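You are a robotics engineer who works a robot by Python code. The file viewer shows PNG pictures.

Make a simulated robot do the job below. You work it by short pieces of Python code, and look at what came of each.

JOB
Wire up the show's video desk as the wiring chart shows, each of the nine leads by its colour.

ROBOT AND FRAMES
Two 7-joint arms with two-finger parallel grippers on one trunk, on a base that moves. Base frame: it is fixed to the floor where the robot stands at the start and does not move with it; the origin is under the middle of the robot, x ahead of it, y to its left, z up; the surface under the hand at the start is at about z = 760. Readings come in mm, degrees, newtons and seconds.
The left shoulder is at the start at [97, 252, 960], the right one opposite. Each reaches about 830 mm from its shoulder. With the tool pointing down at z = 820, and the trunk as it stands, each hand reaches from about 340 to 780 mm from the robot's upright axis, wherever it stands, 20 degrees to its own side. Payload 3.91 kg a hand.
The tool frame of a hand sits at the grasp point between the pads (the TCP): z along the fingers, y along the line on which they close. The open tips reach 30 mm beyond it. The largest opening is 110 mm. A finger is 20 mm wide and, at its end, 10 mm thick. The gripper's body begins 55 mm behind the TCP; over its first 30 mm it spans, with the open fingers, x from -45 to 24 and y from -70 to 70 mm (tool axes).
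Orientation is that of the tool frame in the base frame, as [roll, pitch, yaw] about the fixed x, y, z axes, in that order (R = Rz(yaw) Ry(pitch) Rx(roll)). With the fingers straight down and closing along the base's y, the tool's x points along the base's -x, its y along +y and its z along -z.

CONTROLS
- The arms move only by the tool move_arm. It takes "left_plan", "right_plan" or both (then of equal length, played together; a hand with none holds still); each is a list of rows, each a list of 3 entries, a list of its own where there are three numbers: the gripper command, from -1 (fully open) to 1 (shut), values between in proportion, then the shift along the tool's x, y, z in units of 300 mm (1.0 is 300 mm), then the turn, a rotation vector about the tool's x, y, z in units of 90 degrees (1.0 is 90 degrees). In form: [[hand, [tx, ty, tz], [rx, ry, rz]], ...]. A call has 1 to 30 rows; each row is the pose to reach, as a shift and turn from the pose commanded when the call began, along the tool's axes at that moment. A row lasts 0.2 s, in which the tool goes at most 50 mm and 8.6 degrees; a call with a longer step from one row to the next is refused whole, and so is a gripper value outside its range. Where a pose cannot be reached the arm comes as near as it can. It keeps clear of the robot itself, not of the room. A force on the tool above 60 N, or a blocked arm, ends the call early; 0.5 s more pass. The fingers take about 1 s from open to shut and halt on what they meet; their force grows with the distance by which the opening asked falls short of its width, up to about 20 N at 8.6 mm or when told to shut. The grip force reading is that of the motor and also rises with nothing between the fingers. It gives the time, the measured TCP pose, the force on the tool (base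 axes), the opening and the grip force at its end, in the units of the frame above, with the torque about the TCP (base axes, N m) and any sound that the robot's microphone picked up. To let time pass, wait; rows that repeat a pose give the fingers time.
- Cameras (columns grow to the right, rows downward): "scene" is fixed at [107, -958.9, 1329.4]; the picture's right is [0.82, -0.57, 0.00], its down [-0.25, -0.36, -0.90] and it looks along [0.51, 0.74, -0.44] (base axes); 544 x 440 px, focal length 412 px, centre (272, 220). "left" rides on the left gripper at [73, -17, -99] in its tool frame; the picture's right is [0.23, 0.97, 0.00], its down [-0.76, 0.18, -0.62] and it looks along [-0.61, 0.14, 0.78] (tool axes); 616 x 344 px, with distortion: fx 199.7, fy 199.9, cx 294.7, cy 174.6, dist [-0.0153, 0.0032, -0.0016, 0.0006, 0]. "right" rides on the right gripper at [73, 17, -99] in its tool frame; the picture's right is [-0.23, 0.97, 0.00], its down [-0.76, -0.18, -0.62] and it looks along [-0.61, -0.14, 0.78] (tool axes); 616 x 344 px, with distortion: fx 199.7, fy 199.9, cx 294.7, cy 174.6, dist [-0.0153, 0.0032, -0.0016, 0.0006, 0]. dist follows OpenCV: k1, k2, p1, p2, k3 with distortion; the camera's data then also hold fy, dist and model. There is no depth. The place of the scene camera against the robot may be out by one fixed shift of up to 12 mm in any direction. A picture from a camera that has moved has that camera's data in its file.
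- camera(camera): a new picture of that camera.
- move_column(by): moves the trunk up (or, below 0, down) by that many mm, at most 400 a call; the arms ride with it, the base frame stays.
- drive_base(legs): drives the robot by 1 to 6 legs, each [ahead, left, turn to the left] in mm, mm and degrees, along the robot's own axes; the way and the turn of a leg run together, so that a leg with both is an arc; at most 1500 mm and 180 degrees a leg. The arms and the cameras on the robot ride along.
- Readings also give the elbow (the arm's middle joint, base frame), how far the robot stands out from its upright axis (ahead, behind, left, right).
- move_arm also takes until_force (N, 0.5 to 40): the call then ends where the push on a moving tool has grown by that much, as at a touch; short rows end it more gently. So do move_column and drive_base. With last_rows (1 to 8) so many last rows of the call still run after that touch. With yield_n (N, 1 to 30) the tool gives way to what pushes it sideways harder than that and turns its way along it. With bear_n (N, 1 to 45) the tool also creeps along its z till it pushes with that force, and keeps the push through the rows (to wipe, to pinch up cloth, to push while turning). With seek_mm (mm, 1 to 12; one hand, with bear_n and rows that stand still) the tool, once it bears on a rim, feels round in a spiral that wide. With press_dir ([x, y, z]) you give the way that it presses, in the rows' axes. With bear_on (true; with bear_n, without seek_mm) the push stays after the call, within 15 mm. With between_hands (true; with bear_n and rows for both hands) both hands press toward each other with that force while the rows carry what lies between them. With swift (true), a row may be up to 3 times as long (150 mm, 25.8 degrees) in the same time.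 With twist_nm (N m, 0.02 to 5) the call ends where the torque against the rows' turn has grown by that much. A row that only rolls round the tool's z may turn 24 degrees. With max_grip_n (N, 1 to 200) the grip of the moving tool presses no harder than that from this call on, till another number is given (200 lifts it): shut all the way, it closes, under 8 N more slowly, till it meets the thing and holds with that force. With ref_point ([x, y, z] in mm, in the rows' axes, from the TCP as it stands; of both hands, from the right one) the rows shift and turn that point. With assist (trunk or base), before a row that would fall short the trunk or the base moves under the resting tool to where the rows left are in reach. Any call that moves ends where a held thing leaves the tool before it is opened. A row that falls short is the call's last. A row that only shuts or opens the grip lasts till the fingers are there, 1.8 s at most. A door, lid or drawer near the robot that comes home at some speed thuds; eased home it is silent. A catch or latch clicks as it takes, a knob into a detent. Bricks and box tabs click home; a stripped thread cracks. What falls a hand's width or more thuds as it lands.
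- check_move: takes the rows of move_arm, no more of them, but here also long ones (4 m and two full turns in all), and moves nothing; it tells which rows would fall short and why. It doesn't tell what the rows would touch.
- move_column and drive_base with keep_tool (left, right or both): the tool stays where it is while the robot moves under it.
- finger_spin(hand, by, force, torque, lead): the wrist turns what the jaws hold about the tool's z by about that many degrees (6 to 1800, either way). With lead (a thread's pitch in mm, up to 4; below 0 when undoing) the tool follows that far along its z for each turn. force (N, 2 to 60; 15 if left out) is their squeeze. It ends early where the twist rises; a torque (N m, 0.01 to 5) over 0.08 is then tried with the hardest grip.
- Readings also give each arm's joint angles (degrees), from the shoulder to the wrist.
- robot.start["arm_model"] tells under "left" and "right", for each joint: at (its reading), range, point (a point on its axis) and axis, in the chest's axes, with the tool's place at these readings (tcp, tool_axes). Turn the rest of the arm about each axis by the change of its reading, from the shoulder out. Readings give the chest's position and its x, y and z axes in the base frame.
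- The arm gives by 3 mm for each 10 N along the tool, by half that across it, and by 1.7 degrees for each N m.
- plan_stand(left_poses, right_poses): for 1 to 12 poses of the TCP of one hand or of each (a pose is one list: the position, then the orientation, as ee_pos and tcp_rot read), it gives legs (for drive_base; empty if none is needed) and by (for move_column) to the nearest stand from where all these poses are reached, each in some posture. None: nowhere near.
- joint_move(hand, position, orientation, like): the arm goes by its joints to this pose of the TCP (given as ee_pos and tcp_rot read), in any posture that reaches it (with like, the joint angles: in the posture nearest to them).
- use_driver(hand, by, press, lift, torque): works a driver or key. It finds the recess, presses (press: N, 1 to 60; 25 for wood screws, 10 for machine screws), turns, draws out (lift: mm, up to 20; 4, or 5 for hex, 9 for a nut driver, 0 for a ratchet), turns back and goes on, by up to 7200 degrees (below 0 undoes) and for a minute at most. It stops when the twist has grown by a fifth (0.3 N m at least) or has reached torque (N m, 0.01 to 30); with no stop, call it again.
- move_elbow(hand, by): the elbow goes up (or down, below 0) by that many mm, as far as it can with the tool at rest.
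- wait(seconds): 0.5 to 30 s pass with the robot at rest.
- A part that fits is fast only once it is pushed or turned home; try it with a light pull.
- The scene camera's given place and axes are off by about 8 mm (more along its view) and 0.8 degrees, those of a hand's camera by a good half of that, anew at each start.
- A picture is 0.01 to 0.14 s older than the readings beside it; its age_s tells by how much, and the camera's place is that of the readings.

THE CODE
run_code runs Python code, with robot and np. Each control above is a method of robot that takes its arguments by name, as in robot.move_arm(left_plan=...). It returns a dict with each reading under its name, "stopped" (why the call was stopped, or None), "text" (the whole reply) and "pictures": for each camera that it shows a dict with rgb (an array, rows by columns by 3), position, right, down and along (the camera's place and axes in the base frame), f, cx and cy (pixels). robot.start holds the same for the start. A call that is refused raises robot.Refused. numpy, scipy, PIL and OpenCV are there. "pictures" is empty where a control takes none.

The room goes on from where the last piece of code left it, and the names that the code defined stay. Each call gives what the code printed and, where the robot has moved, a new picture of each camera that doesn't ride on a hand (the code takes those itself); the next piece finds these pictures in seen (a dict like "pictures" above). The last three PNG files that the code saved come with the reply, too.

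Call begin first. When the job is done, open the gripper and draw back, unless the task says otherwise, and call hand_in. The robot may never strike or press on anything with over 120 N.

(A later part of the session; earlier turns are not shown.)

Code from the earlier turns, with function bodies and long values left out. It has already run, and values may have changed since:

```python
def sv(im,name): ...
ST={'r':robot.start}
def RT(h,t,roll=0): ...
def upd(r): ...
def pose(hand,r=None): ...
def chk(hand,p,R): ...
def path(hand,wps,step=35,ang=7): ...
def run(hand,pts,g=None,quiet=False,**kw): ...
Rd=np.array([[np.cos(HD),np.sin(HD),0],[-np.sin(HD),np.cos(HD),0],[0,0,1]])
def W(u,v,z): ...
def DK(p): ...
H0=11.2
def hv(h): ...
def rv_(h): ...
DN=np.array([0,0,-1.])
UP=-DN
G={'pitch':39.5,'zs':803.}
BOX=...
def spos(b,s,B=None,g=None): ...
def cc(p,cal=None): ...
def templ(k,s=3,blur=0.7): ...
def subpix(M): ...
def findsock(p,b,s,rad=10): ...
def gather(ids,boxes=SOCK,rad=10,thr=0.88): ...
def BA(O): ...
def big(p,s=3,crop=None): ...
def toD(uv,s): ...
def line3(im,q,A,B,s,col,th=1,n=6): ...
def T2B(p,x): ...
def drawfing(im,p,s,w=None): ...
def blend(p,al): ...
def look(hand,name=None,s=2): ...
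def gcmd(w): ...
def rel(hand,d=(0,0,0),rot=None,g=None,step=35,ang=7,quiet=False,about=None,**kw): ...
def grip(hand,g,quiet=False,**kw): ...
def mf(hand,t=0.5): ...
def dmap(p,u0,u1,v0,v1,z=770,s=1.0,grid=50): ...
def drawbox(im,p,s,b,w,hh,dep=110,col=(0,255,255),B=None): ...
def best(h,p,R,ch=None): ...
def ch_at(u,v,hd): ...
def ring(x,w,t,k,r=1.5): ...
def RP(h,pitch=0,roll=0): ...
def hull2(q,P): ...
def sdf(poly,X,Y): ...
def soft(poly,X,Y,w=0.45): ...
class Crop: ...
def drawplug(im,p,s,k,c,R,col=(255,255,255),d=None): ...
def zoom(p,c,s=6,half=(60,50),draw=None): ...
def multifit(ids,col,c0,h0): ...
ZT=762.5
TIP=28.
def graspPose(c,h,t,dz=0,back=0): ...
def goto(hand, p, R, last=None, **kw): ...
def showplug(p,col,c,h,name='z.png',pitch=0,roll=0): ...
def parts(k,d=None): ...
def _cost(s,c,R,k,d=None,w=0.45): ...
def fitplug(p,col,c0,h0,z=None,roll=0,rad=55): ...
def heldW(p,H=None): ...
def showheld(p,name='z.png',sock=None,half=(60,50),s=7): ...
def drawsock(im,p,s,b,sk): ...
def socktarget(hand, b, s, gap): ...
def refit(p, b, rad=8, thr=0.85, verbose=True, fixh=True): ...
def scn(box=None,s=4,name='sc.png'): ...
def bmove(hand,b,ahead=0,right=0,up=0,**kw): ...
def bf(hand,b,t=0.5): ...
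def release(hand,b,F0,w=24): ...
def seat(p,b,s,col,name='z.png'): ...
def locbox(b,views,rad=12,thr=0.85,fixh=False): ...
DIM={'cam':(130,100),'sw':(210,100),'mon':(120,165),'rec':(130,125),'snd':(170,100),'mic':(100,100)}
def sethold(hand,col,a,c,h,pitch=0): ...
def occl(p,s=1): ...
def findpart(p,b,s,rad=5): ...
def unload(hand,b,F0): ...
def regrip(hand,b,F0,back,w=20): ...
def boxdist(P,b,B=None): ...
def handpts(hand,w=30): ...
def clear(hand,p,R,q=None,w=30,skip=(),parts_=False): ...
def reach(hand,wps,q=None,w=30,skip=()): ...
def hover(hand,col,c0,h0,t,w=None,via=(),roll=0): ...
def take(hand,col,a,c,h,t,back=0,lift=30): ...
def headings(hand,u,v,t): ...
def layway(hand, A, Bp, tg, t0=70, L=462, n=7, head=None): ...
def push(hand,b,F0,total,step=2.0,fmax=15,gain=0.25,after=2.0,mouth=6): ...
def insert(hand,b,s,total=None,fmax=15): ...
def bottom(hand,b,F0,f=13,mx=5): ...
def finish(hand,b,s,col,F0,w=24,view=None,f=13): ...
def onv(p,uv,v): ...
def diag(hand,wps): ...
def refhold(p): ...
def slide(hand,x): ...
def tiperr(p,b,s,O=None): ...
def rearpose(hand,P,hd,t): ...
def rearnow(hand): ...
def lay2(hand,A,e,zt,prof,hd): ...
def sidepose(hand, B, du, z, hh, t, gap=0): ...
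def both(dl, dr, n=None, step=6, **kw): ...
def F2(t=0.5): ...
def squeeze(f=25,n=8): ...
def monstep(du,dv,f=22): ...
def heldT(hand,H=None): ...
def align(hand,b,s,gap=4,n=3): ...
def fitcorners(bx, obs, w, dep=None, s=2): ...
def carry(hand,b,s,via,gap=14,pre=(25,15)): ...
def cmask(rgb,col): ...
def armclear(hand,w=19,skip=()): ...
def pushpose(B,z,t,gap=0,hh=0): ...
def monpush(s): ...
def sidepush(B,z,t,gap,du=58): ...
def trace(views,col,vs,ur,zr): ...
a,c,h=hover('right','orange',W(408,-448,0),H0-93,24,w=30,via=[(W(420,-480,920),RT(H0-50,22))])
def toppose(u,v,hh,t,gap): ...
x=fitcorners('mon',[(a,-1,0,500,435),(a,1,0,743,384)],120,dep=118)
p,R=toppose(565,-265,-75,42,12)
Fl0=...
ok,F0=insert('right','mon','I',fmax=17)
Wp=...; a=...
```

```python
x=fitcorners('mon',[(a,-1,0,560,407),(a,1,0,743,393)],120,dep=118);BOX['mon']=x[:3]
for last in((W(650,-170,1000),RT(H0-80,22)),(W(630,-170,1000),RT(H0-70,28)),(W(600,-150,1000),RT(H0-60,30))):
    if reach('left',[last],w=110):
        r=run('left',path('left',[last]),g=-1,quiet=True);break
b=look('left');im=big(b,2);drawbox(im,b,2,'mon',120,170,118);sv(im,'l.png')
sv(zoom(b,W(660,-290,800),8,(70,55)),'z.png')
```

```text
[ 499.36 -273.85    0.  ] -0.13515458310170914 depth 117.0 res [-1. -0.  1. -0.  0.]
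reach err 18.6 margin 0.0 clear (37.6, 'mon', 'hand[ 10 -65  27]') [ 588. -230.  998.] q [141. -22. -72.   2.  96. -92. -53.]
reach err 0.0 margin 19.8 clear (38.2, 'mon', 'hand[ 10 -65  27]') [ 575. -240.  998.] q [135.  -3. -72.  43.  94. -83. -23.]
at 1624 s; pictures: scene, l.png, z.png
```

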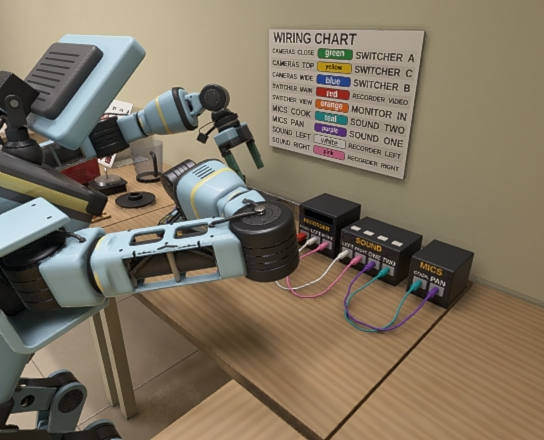

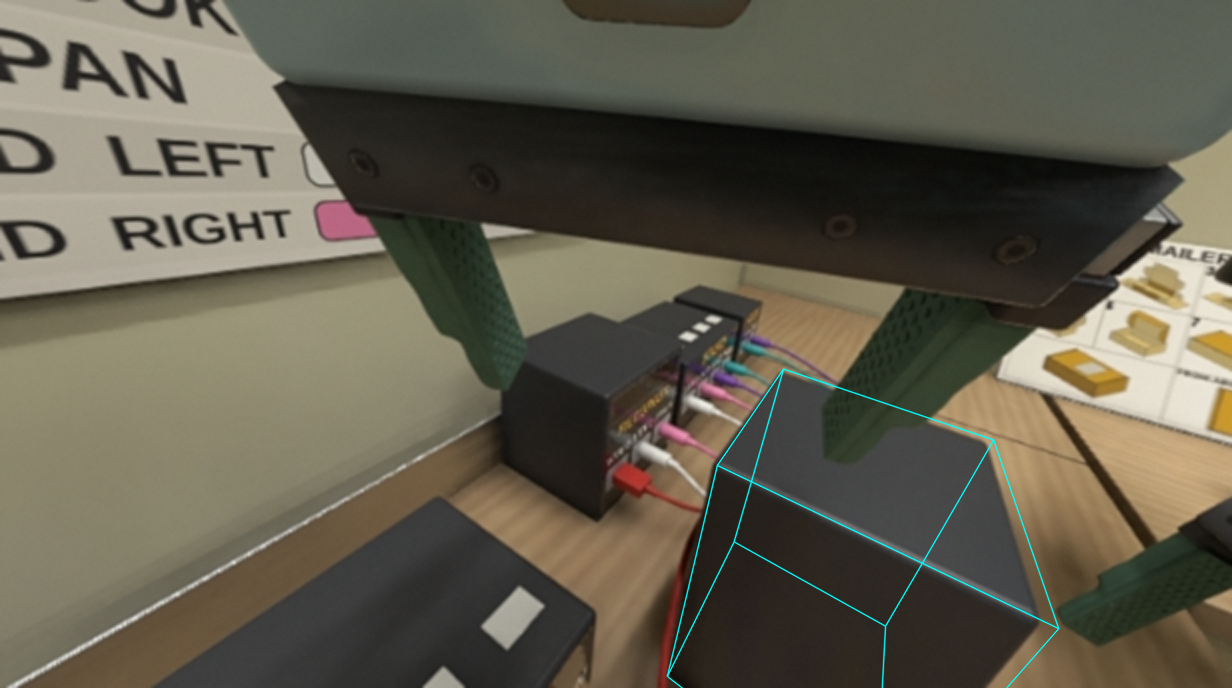

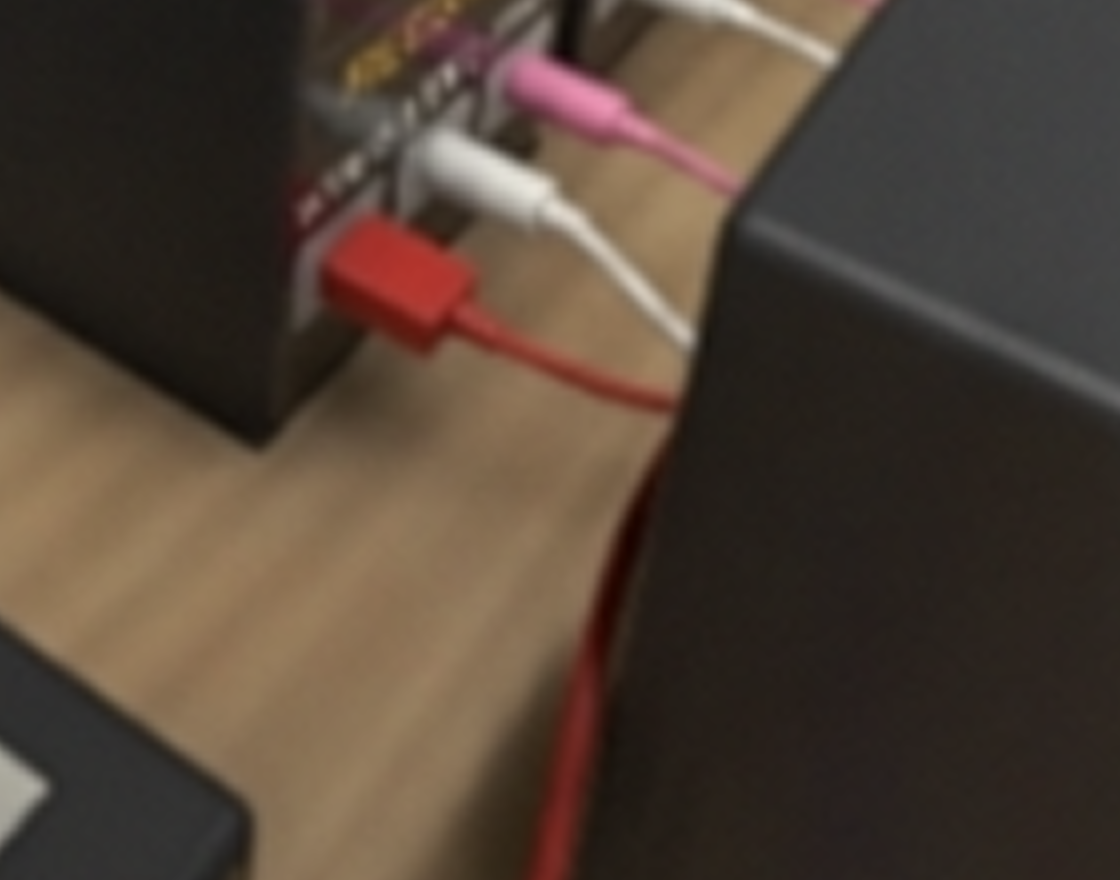

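```python
Bs=BOX['mon'].copy()
p,R=pushpose(Bs,808,28,20)
Wp=[(p+UP*40-hv(H0)*20,R),(p,R)]
if reach('right',Wp,w=80):
    run('right',path('right',Wp,step=15),g=gcmd(80),quiet=True)
    Fp0=Rd@mf('right',1.0)
    r=rel('right',hv(Bs[2])*28,step=1.5,until_force=3.5,quiet=True)
    off=pose('right')[0]-pushpose(Bs,808,28)[0];print('touch offset',DK(off))
    for k in range(3):
        r=rel('right',hv(H0)*8,step=2,until_force=18,quiet=True)
        F=Rd@mf('right')-Fp0;print(DK(pose('right')[0]-pushpose(Bs,808,28)[0]-off),F.round(1),r['stopped'],r.get('heard'))
        if -F[0]>14: break
    r=rel('right',-hv(H0)*10,step=3,quiet=True)
    BOX['mon'][:2]+=hv(H0)[:2]*21
    r=upd(robot.drive_base(legs=[[45,0,0]],keep_tool='right'));print(r['robot x, y, heading'],r['stopped'])
    for last in((W(690,-130,985),RT(H0-85,22)),(W(680,-130,990),RT(H0-75,24)),(W(660,-140,1000),RT(H0-70,26))):
        if reach('left',[last],w=110):
            r=run('left',path('left',[last]),quiet=True);break
    b=look('left');im=big(b,2);drawbox(im,b,2,'mon',120,170,118);sv(im,'l.png')
    sv(zoom(b,W(670,-290,810),8,(70,55)),'z.png')
```

```text
reach err 0.0 margin 10.4 clear (20.5, 'mon', 'hand[-10 -40  27]') [ 457. -274.  828.] q [129.  46. -96. 130.  62. -83.  86.]
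t=1630.1 stopped=stopped in row 17 (right hand): the force on the tool changed by as much as was asked; the commanded pose now lies on the row's line, as far along as the tool got
 right p=[520.6, -177.3, 825.3] rpy=[-180.0, 27.7, -169.3] F=[-0.7, -0.2, 0.1] T=[0.02, 0.01, -0.05] w=80.3 gf=0.1 q=[130.3, 45.6, -97.6, 125.7, 62.8, -81.0, 84.1]
 extra: {"right joints allow a turn about the tool's z of": [110.0, -270.0], 'stopped in row 17 (right hand)': "the force on the tool changed by as much as was asked; the commanded pose now lies on the row's line, as far along as the tool got"}
touch offset [-1.14 -1.25 -2.73]
[ 6.2  -0.11 -0.3 ] [-11.2  -0.1   0.4] None None
[13.16  0.55  0.3 ] [-11.    0.4  -0.3] None None
[20.02 -0.29  1.  ] [-10.7  -0.2   0.4] None None
[31.4, -100.0, 11.3] None
reach err 0.0 margin 10.5 clear (47.7, 'mon', 'hand[-10 -65  27]') [ 679. -156.  995.] q [137. -13. -73.  14.  98. -93. -55.]
at 1640 s; pictures: scene, l.png, z.png
```

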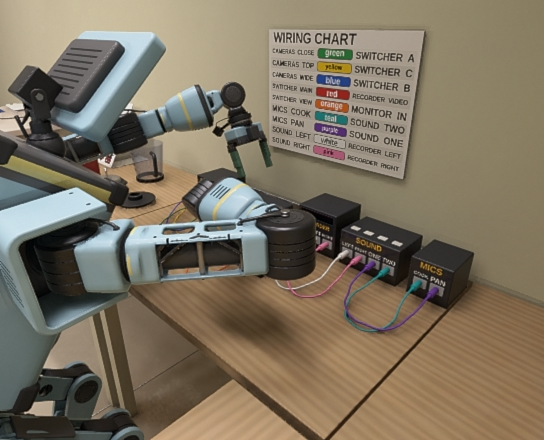

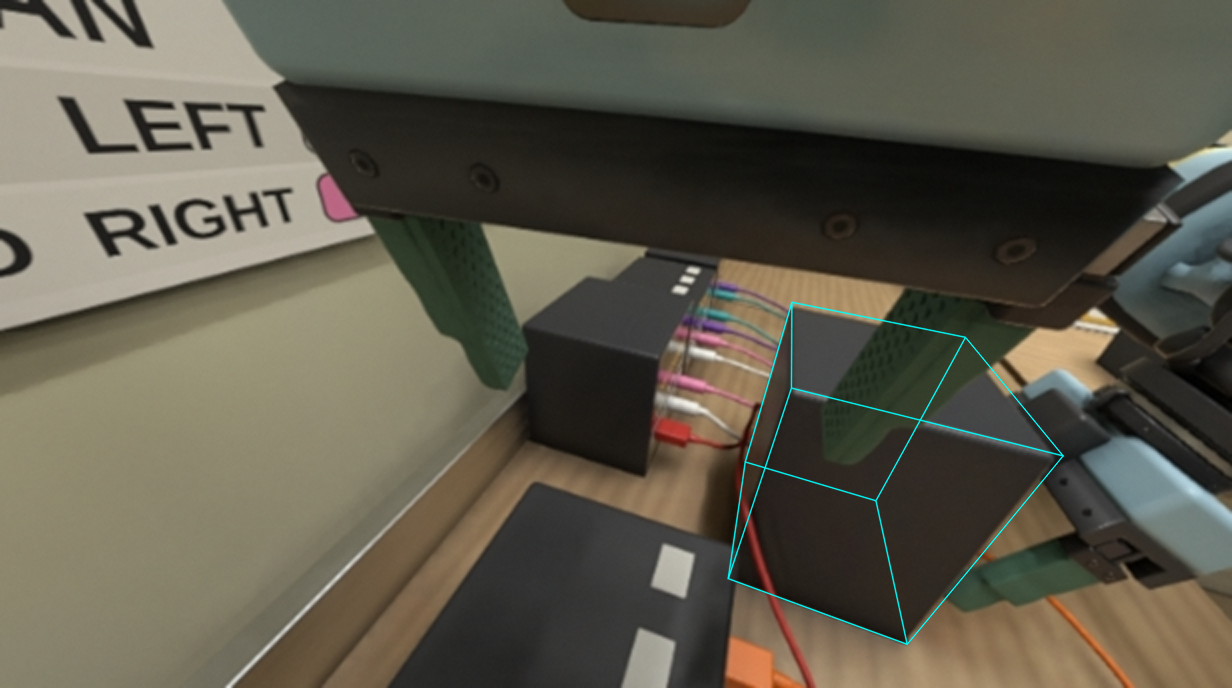

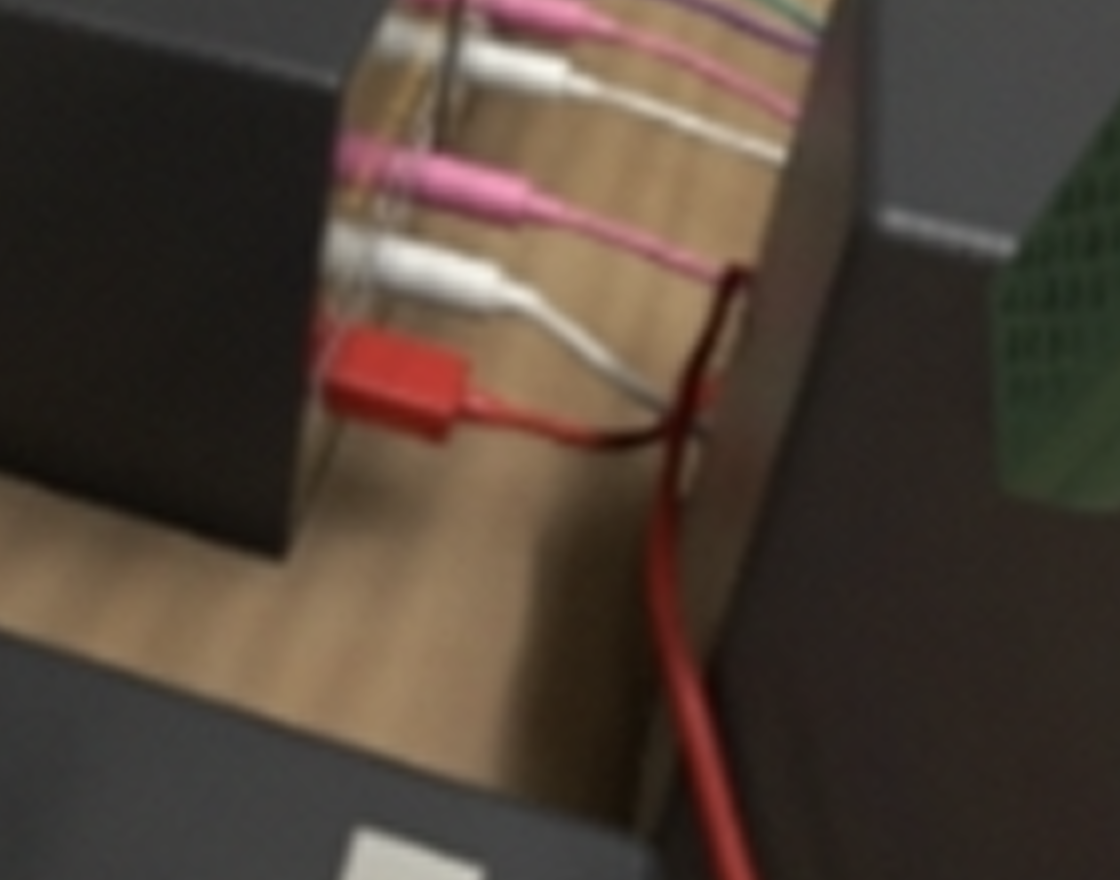

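```python
Wp=[(pose('right')[0]-hv(H0)*35+UP*60,None),(W(470,-450,930),RT(H0+30,25)),(W(620,-470,900),RT(H0+65,22))]
if reach('right',Wp,w=110):
    run('right',path('right',Wp[:1]),quiet=True);run('right',path('right',Wp[1:]),g=-1,quiet=True)
    a=look('right');im=big(a,2);drawbox(im,a,2,'mon',120,170,118);sv(im,'r.png');sv(zoom(a,W(650,-340,800),7,(90,65)),'z.png')
```

```text
reach err 0.0 margin 5.3 clear (16.4, 'mon', 'hand[-10  55  27]') [ 482. -276.  842.] q [125.  58. -79.  80. 103. -85. -42.]
at 1644 s; pictures: scene, r.png, z.png
```

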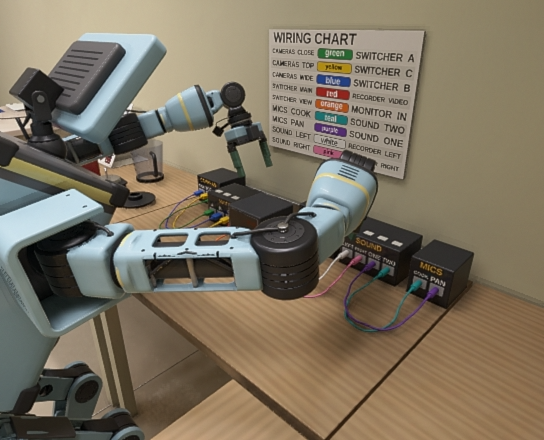

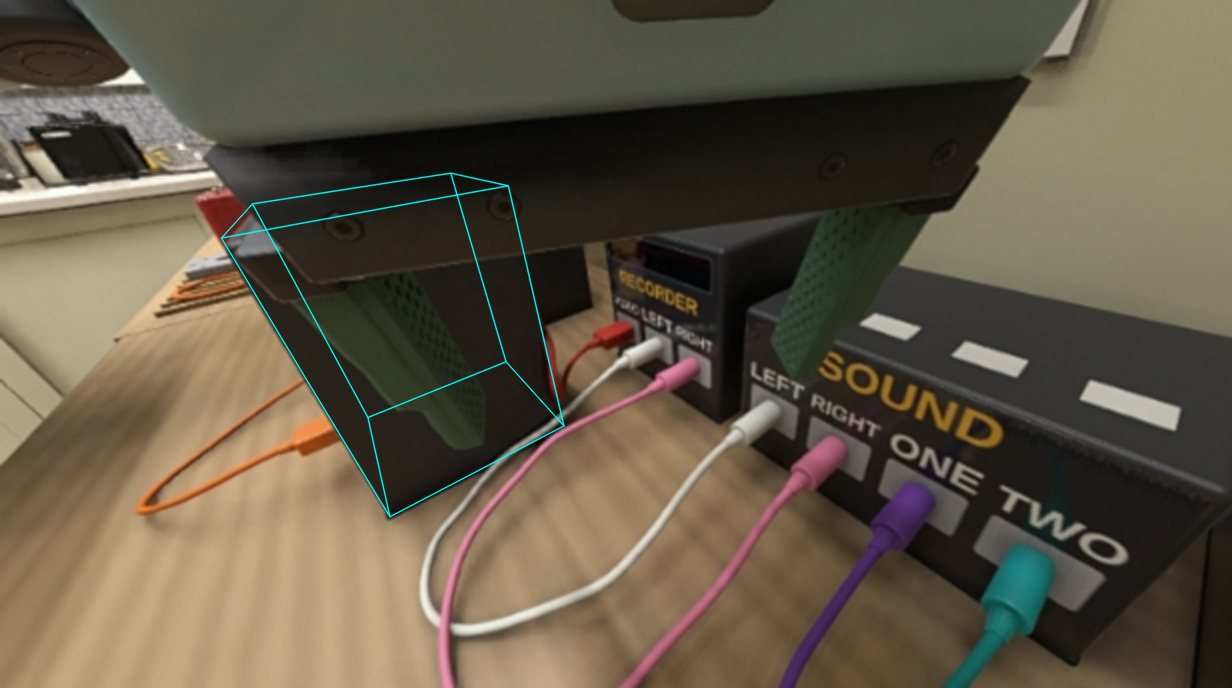

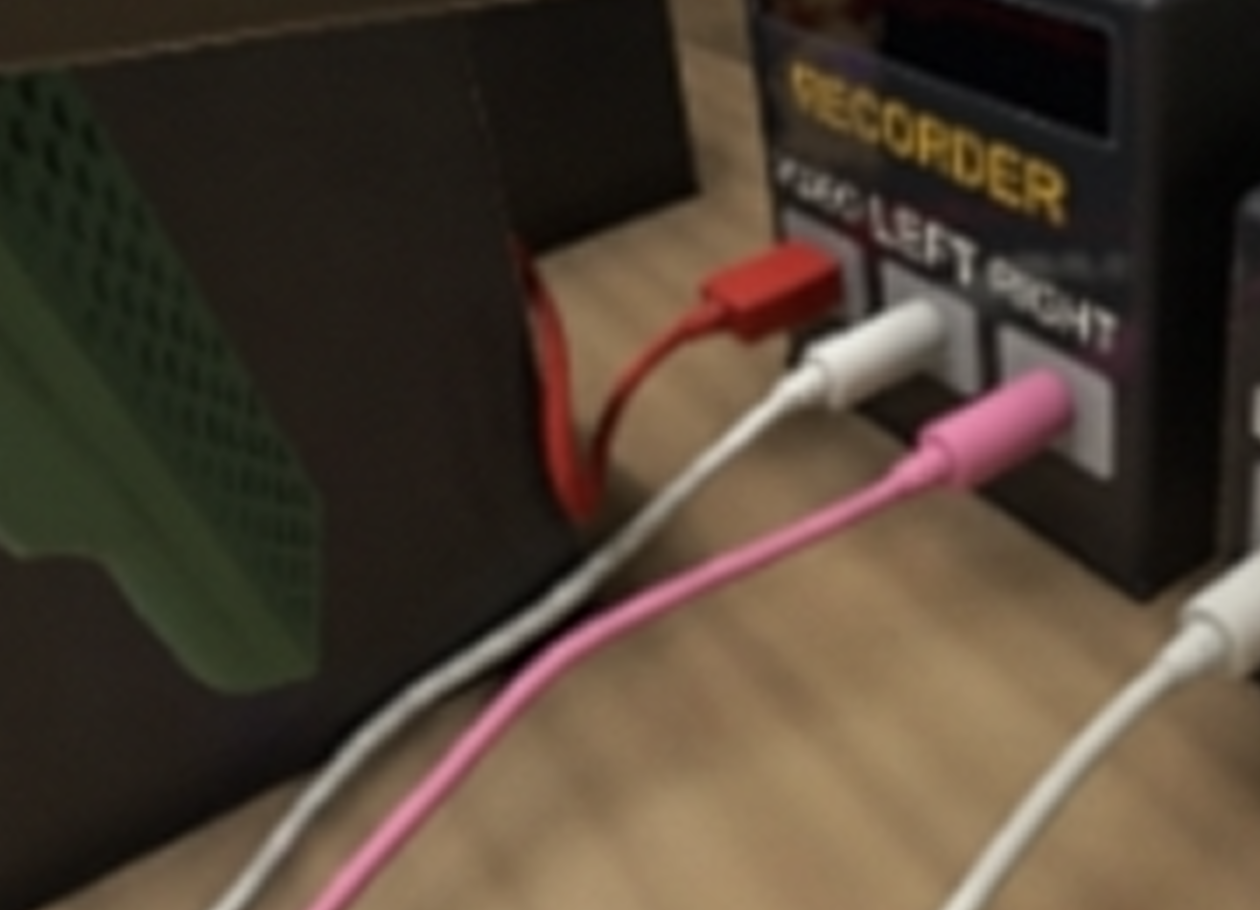

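```python
x=fitcorners('mon',[(a,1,0,389,516),(a,1,1,563,426),(b,-1,0,907,644),(b,-1,1,729,579)],120)
Bs=BOX['mon'].copy();print(DK(np.r_[Bs[:2],0]))
p,R=pushpose(Bs,808,28,20)
Wp=[(W(480,-450,930),RT(H0+30,25)),(p+UP*60-hv(H0)*30,R),(p,R)]
if reach('right',Wp,w=80):
    run('right',path('right',Wp[:2]),g=gcmd(80),quiet=True);run('right',path('right',Wp[2:],step=12),quiet=True)
    Fp0=Rd@mf('right',1.0)
    r=rel('right',hv(Bs[2])*28,step=1.5,until_force=3.5,quiet=True)
    off=pose('right')[0]-pushpose(Bs,808,28)[0];print('touch offset',DK(off))
    ims=[]
    for k in range(4):
        r=rel('right',hv(H0)*7,step=2,until_force=18,quiet=True)
        F=Rd@mf('right')-Fp0;d=DK(pose('right')[0]-pushpose(Bs,808,28)[0]-off);print(d,F.round(1),r['stopped'],r.get('heard'))
        b=look('left');ims.append(zoom(b,W(675,-290,810),6,(60,50)))
        if -F[0]>14: break
    BOX['mon'][:2]+=hv(H0)[:2]*d[0]
    sv(np.vstack([np.hstack(ims[:2]),np.hstack(ims[-2:])]),'z.png')
    a=look('right');im=big(a,2);drawbox(im,a,2,'mon',120,170,118);sv(im,'r.png')
```

```text
[ 520.31 -273.77    0.  ] -0.11306447046295176 depth 117.21503253656404 res [-0. -1. -1. -1.  0. -1.  0. -1.  0.]
[ 520.36 -273.85    0.  ]
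reach err 0.0 margin 4.2 clear (20.5, 'mon', 'hand[-10 -40  27]') [ 478. -274.  828.] q [126.  48. -93. 135.  61. -87.  89.]
t=1653.0 stopped=stopped in row 14 (right hand): the force on the tool changed by as much as was asked; the commanded pose now lies on the row's line, as far along as the tool got
 right p=[539.6, -172.2, 830.4] rpy=[179.6, 27.9, -169.0] F=[-1.1, -0.4, -1.1] T=[0.01, 0.03, -0.03] w=80.1 gf=0.1 q=[125.6, 47.1, -93.7, 130.9, 60.4, -84.5, 86.2]
 extra: {"right joints allow a turn about the tool's z of": [90.0, -280.0], 'stopped in row 14 (right hand)': "the force on the tool changed by as much as was asked; the commanded pose now lies on the row's line, as far along as the tool got"}
touch offset [-2.51  0.07  2.37]
[ 4.2  -0.42 -2.2 ] [-11.4   0.6  -0. ] None None
[10.44 -0.84 -1.  ] [-11.1  -0.    0.1] None None
[16.55  0.7  -1.1 ] [-12.1  -0.3   0.5] None None
[22.24  0.08 -1.6 ] [-14.6   0.2  -0.1] None None
at 1662 s; pictures: scene, z.png, r.png
```

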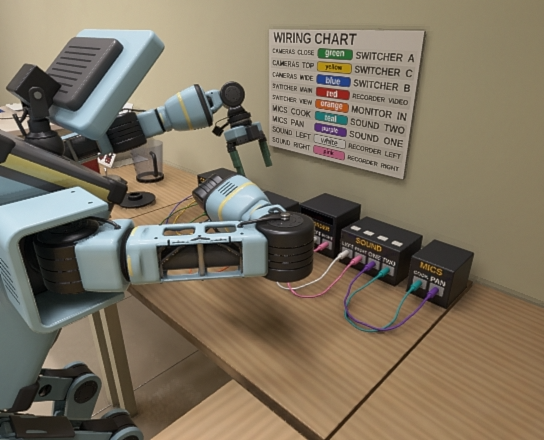

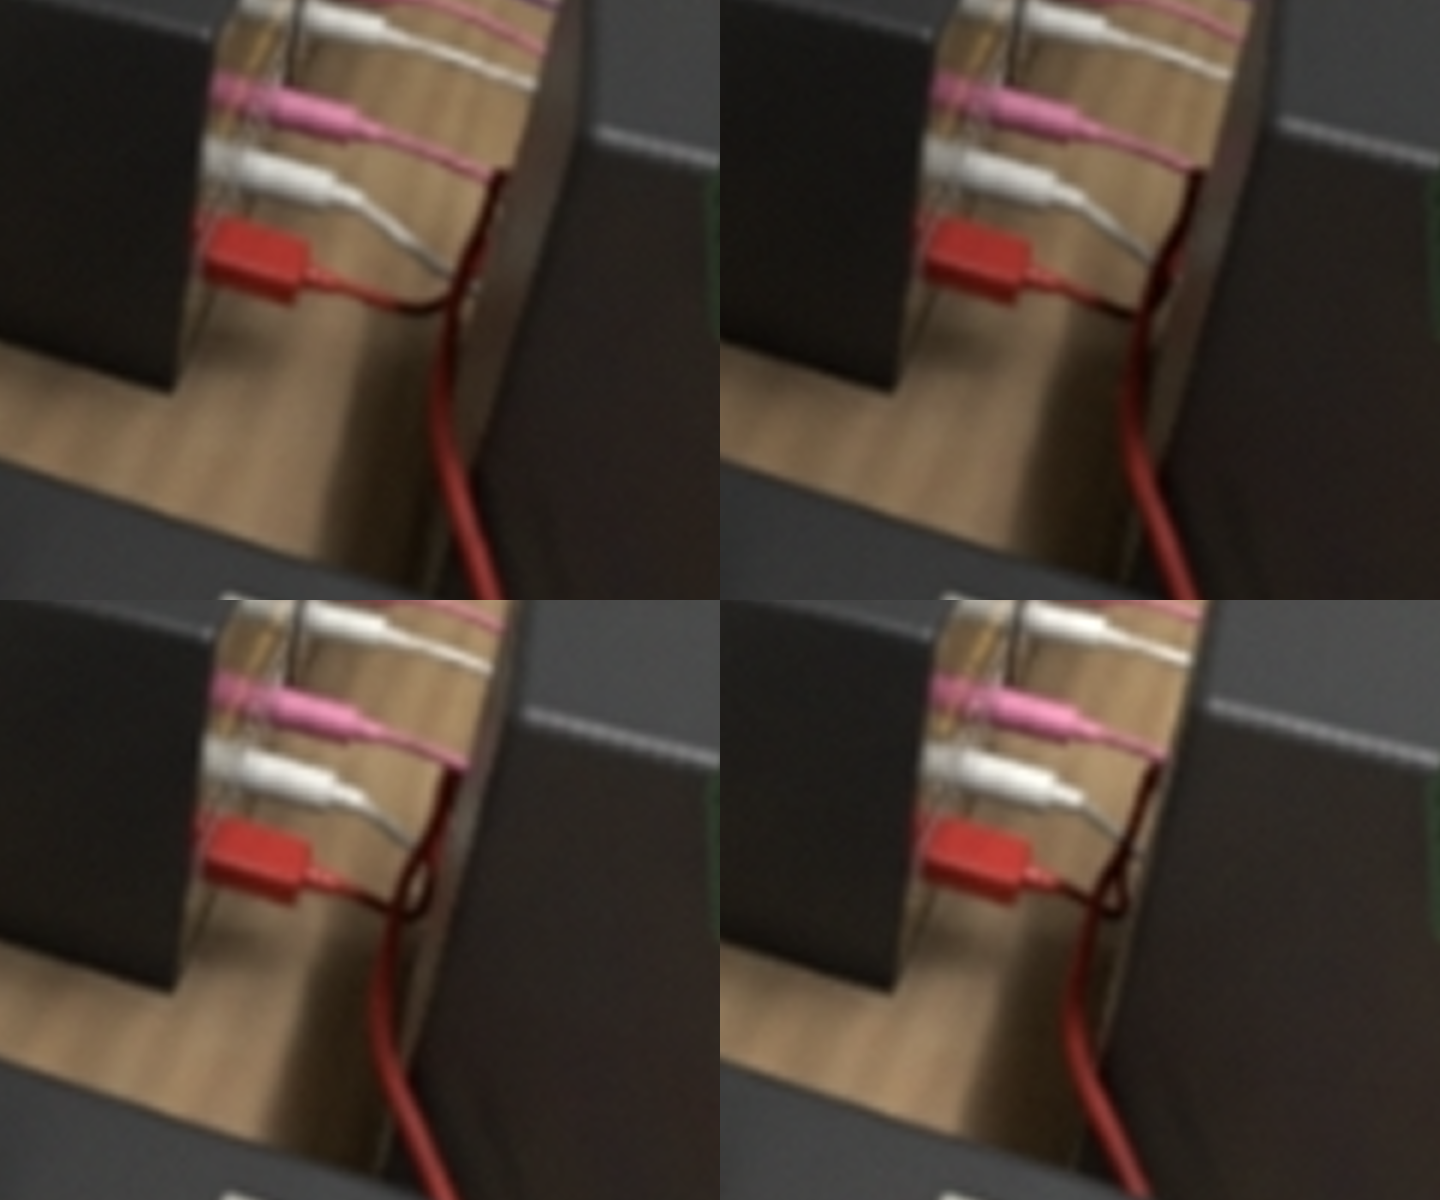

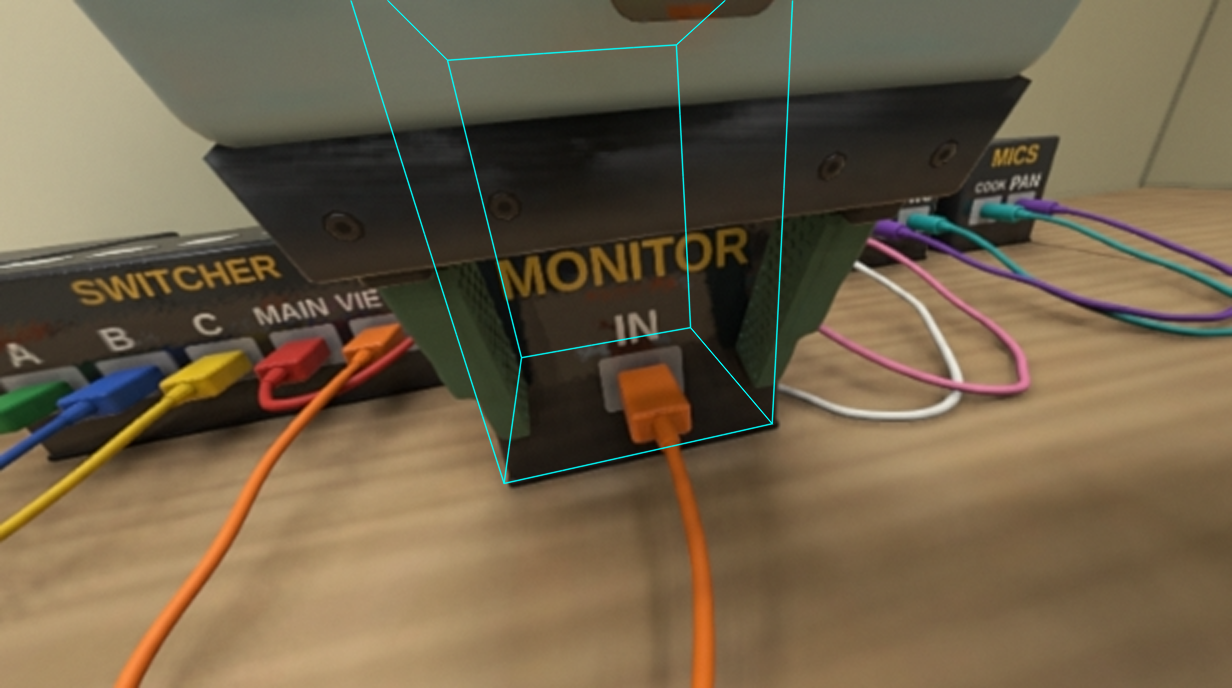

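```python
r=rel('right',-hv(H0)*12,step=3,quiet=True)
a=look('right');x=fitcorners('mon',[(a,-1,0,509,466),(a,1,0,768,409)],120,dep=118) if False else None
Wp=[(pose('right')[0]-hv(H0)*35+UP*60,None),(W(490,-450,930),RT(H0+30,25)),(W(620,-450,910),RT(H0+75,22)),(W(675,-420,925),RT(H0+88,22))]
if reach('right',Wp,w=60):
    run('right',path('right',Wp[:1]),g=gcmd(60),quiet=True);run('right',path('right',Wp[1:3]),quiet=True)
    a1=look('right');run('right',path('right',Wp[3:]),quiet=True);a2=look('right');b=look('left')
    im=big(a2,2);drawbox(im,a2,2,'mon',120,170,118);sv(im,'r.png')
    sv(np.hstack([zoom(a1,W(670,-320,795),9,(48,55)),zoom(a2,W(670,-320,795),9,(48,55))]),'z.png')
    print(DK(np.r_[BOX['mon'][:2],0]))
```

```text
reach err 0.0 margin 9.5 clear (16.1, 'rec', 'hand[ 10 -40  27]') [ 675. -420.  925.] q [129.  39. -80.  53. 106. -95. -70.]
[ 542.6  -273.85    0.  ]
at 1670 s; pictures: scene, r.png, z.png
```

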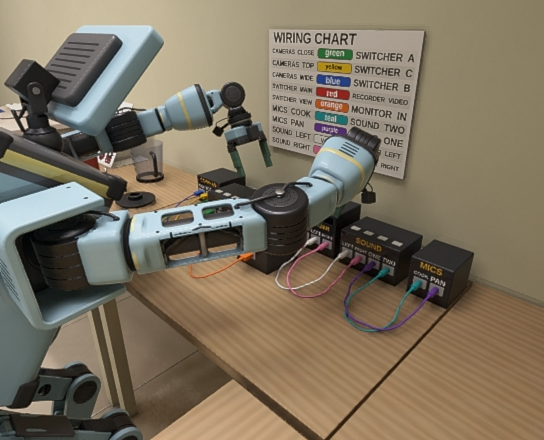

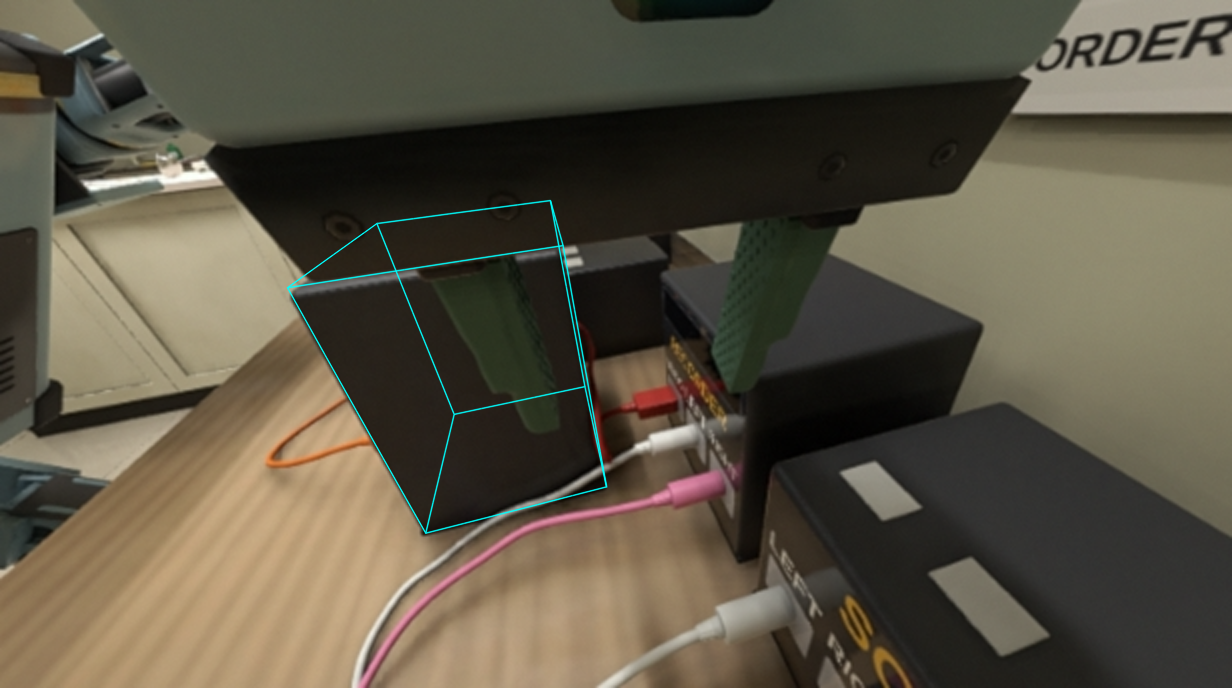

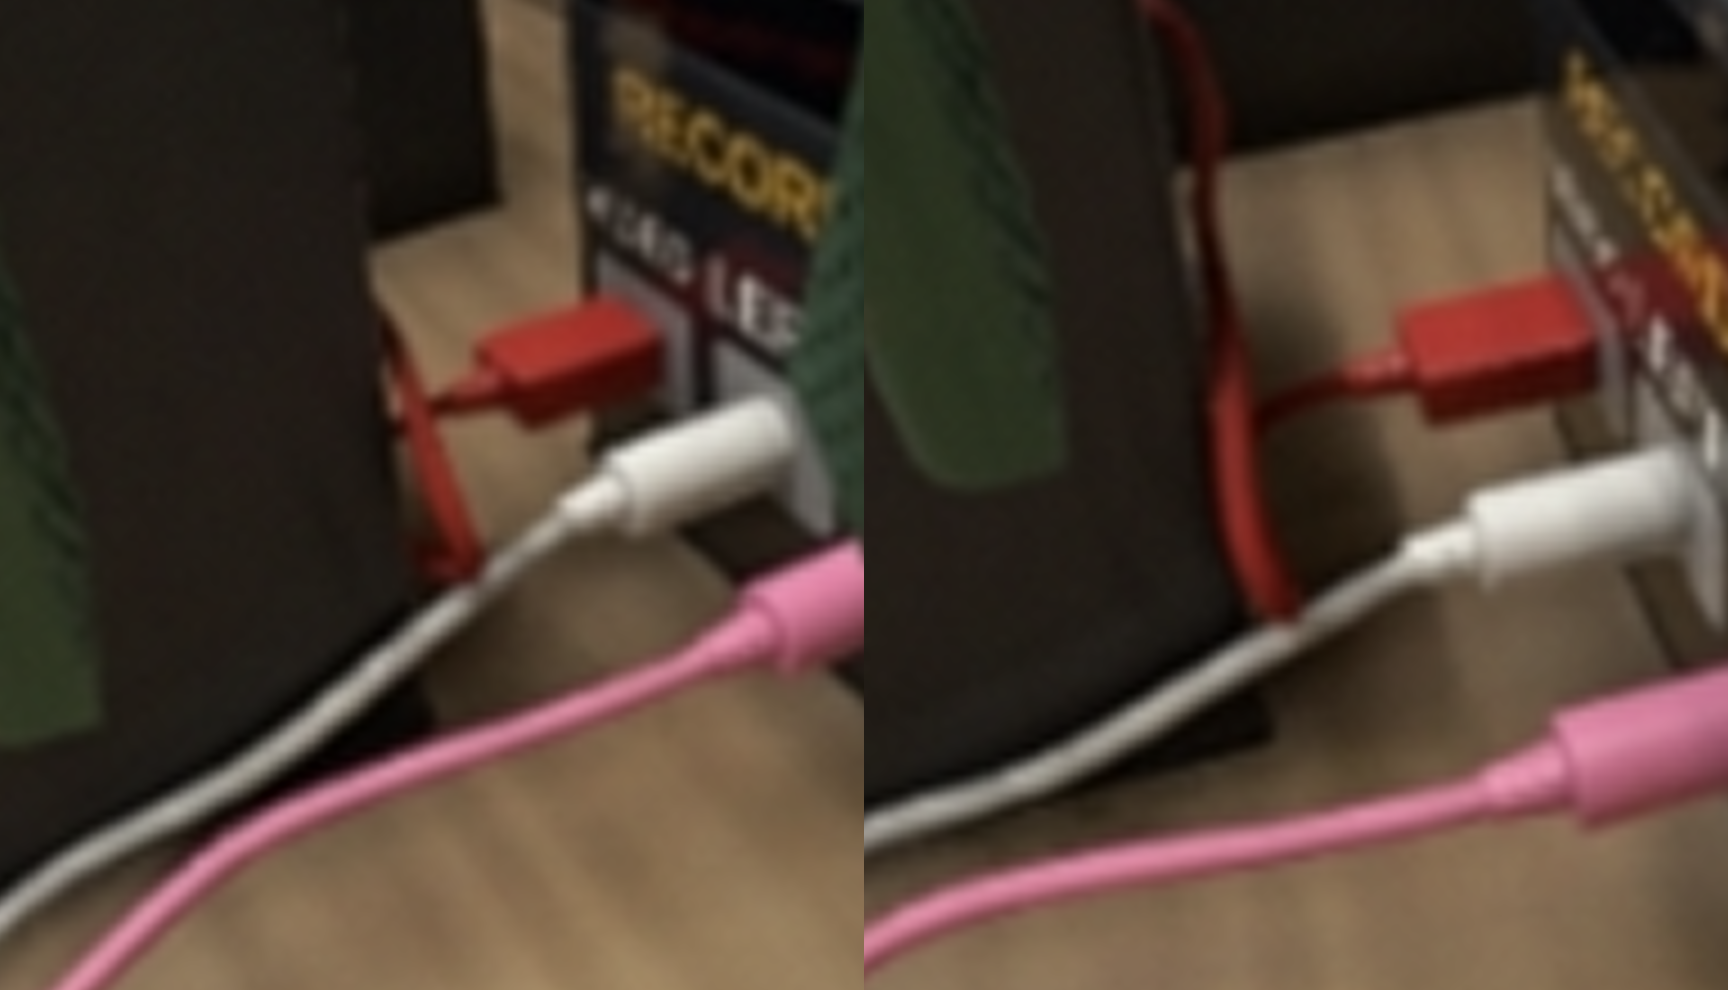

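```python
x=fitcorners('mon',[(a2,1,0,424,534),(a2,1,1,603,487)],120,dep=118);BOX['mon']=x[:3]
Bs=BOX['mon'].copy();Bs[2]=H0
p,R=pushpose(Bs,808,28,20)
Wp=[(W(620,-450,930),RT(H0+75,22)),(W(490,-450,930),RT(H0+30,25)),(p+UP*60-hv(H0)*30,R),(p,R)]
if reach('right',Wp,w=80):
    run('right',path('right',Wp[:1]),quiet=True);run('right',path('right',Wp[1:3]),g=gcmd(80),quiet=True);run('right',path('right',Wp[3:],step=12),quiet=True)
    Fp0=Rd@mf('right',1.0)
    r=rel('right',hv(Bs[2])*28,step=1.5,until_force=3.5,quiet=True)
    p0=pose('right')[0];print('touch offset',DK(p0-pushpose(Bs,808,28)[0]))
    for k in range(9):
        r=rel('right',hv(H0)*2,quiet=True)
        F=Rd@mf('right')-Fp0;d=DK(pose('right')[0]-p0);print(d,F.round(1),r['stopped'],r.get('heard'))
        if -F[0]>19 or d[0]>11.5: break
    b=look('left');sv(zoom(b,W(675,-290,810),10,(60,50)),'z.png')
    r=rel('right',-hv(H0)*25,step=4,quiet=True)
    a=look('right');BOX['mon'][:2]+=hv(H0)[:2]*d[0];im=big(a,2);drawbox(im,a,2,'mon',120,170,118);sv(im,'r.png')
```

```text
[ 541.38 -274.88    0.  ] -0.012092511452939547 depth 117.0 res [-1. -0.  1. -0.  0.]
reach err 0.0 margin 8.1 clear (18.7, 'rec', 'hand[-10 -50  27]') [ 663. -427.  925.] q [122.  47. -92. 130.  58. -85.  85.]
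t=1680.2 stopped=stopped in row 16 (right hand): the force on the tool changed by as much as was asked; the commanded pose now lies on the row's line, as far along as the tool got
 right p=[561.2, -169.7, 828.8] rpy=[179.9, 27.7, -169.1] F=[-0.9, 0.3, -0.2] T=[0.02, 0.01, 0.05] w=80.0 gf=0.0 q=[122.2, 45.9, -91.3, 126.0, 59.2, -84.3, 82.4]
 extra: {"right joints allow a turn about the tool's z of": [110.0, -270.0], 'stopped in row 16 (right hand)': "the force on the tool changed by as much as was asked; the commanded pose now lies on the row's line, as far along as the tool got"}
touch offset [-1.85 -0.59  0.77]
[ 0.1  -0.53 -0.2 ] [-4.3 -0.1 -0.2] None None
[ 0.22  0.06 -0.5 ] [-8.9  0.   0.2] None None
[ 1.31  0.96 -1.3 ] [-12.1  -0.5   0.3] None None
[ 2.45  1.04 -0.8 ] [-14.4   0.3  -0. ] None None
[ 2.29  0.77 -0.8 ] [-15.2  -0.2   0.1] None None
[ 5.74  1.72 -0.4 ] [-16.5  -0.2   0.2] None None
[6.15 2.25 0.1 ] [-17.   -0.3  -0.1] None None
[ 8.14  1.45 -0.9 ] [-17.8   0.2   0.4] None None
[10.53  0.16 -0.5 ] [-17.8   0.2   0.2] None None
at 1692 s; pictures: scene, z.png, r.png
```

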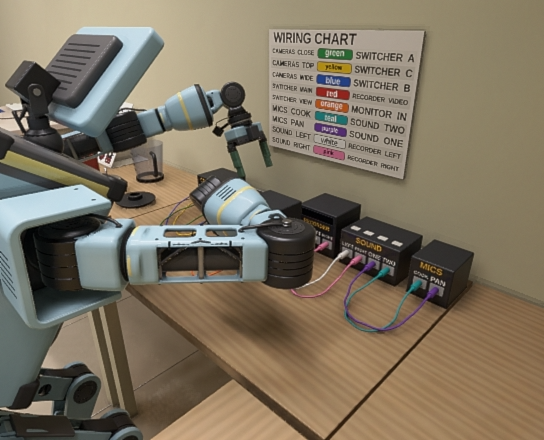

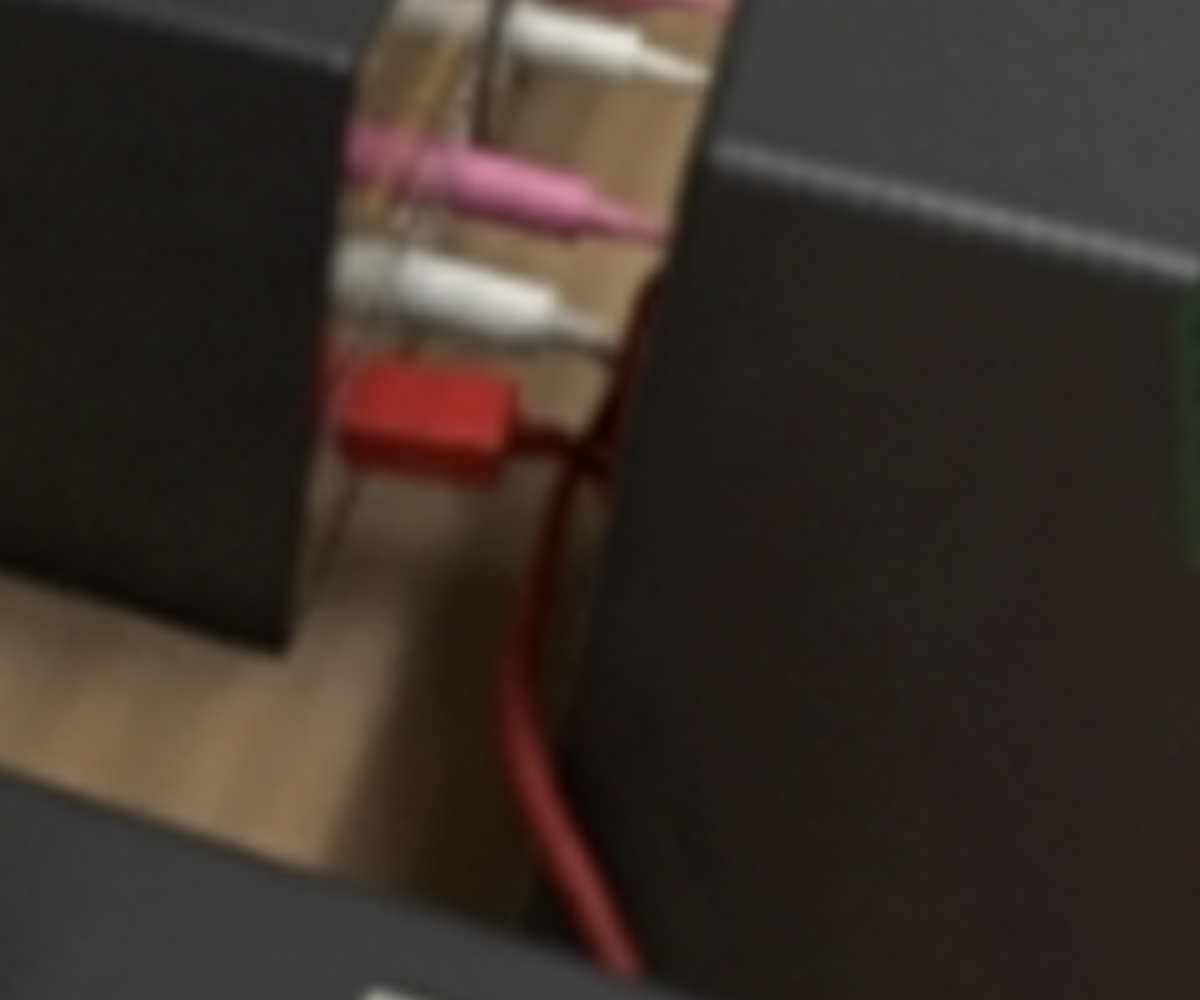

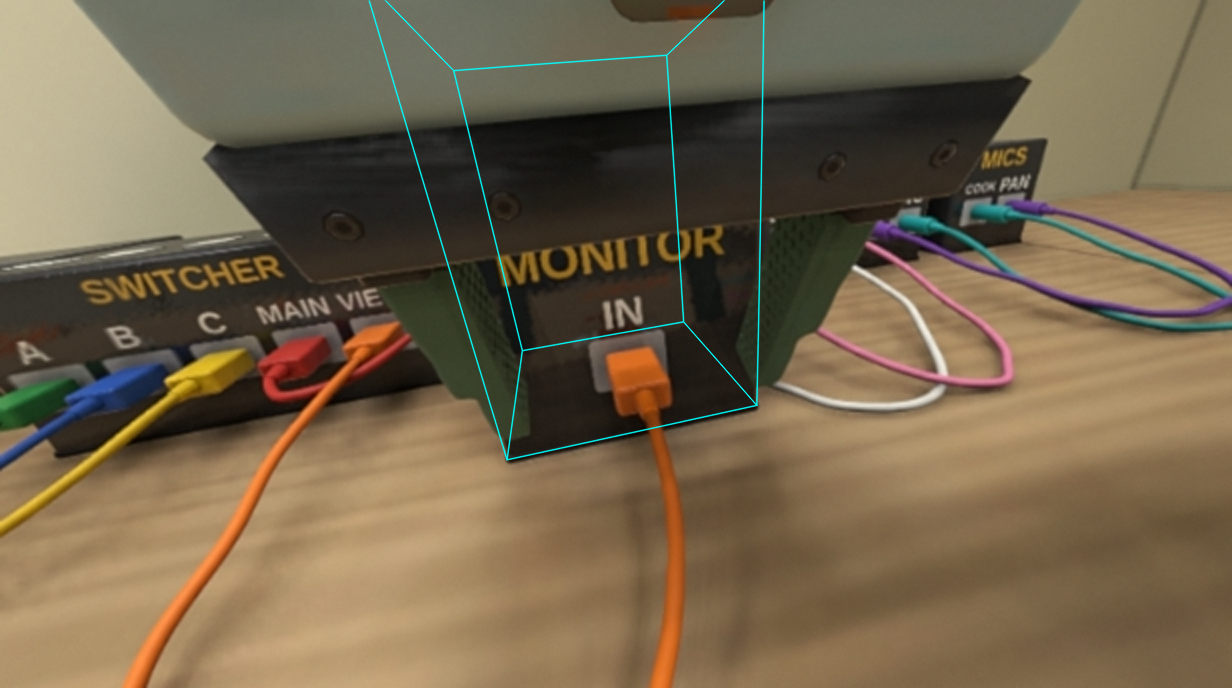

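```python
x=fitcorners('mon',[(a,-1,0,507,461),(a,1,0,757,406)],120,dep=118);BOX['mon']=x[:3]
Wp=[(pose('right')[0]-hv(H0)*25+UP*60,None),(W(490,-450,930),RT(H0+30,25)),(W(620,-450,915),RT(H0+75,22)),(W(680,-425,935),RT(H0+88,22))]
if reach('right',Wp,w=80):
    run('right',path('right',Wp[:3]),quiet=True);run('right',path('right',Wp[3:]),quiet=True)
ar=look('right');sv(zoom(ar,W(690,-310,800),12,(48,45)),'z.png')
V=[]
for wp in((W(640,-110,985),RT(H0-60,15)),(W(560,-120,900),RT(H0-20,20)),(W(560,-100,880),RT(H0-65,25))):
    if reach('left',[wp],w=110):
        run('left',path('left',[wp]),quiet=True);V.append(look('left'))
sv(np.vstack([big(v_,2) for v_ in V[1:]]),'l.png')
trace(V,'red',range(-122,-230,-10),(550,700),(765,900))
```

```text
[ 549.94 -274.98    0.  ] 0.25104286109306706 depth 117.0 res [-1. -0.  1. -1.  0.]
reach err 0.0 margin 11.1 clear (22.2, 'mon', 'hand[-10  50  27]') [ 506. -276.  843.] q [130.  37. -80.  49. 106. -96. -73.]
reach err 0.0 margin 20.3 clear (64.4, 'mon', 'hand[-10 -65  27]') [ 664. -121.  986.] q [136.   6. -78.  59.  94. -92.  -5.]
reach err 0.0 margin 23.9 clear (26.7, 'mon', 'hand[-10 -68  10]') [ 560. -120.  900.] q [131.  14. -85.  94.  79. -86.  61.]
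reach err 0.0 margin 30.1 clear (14.6, 'sw', 'hand[-10  65  27]') [ 560. -100.  880.] q [122.  23. -81.  97.  85. -74.   9.]
-122 586.0 798.0 1.02
-132 589.0 795.0 0.99
-142 593.5 796.5 0.87
-152 602.5 802.5 0.59
-162 613.0 802.5 0.91
-172 626.5 807.0 1.03
-182 638.5 813.0 1.06
-192 650.5 820.5 0.97
-202 662.5 825.0 0.89
-212 670.0 829.5 0.91
-222 676.0 826.5 0.5
at 1704 s; pictures: scene, z.png, l.png
```

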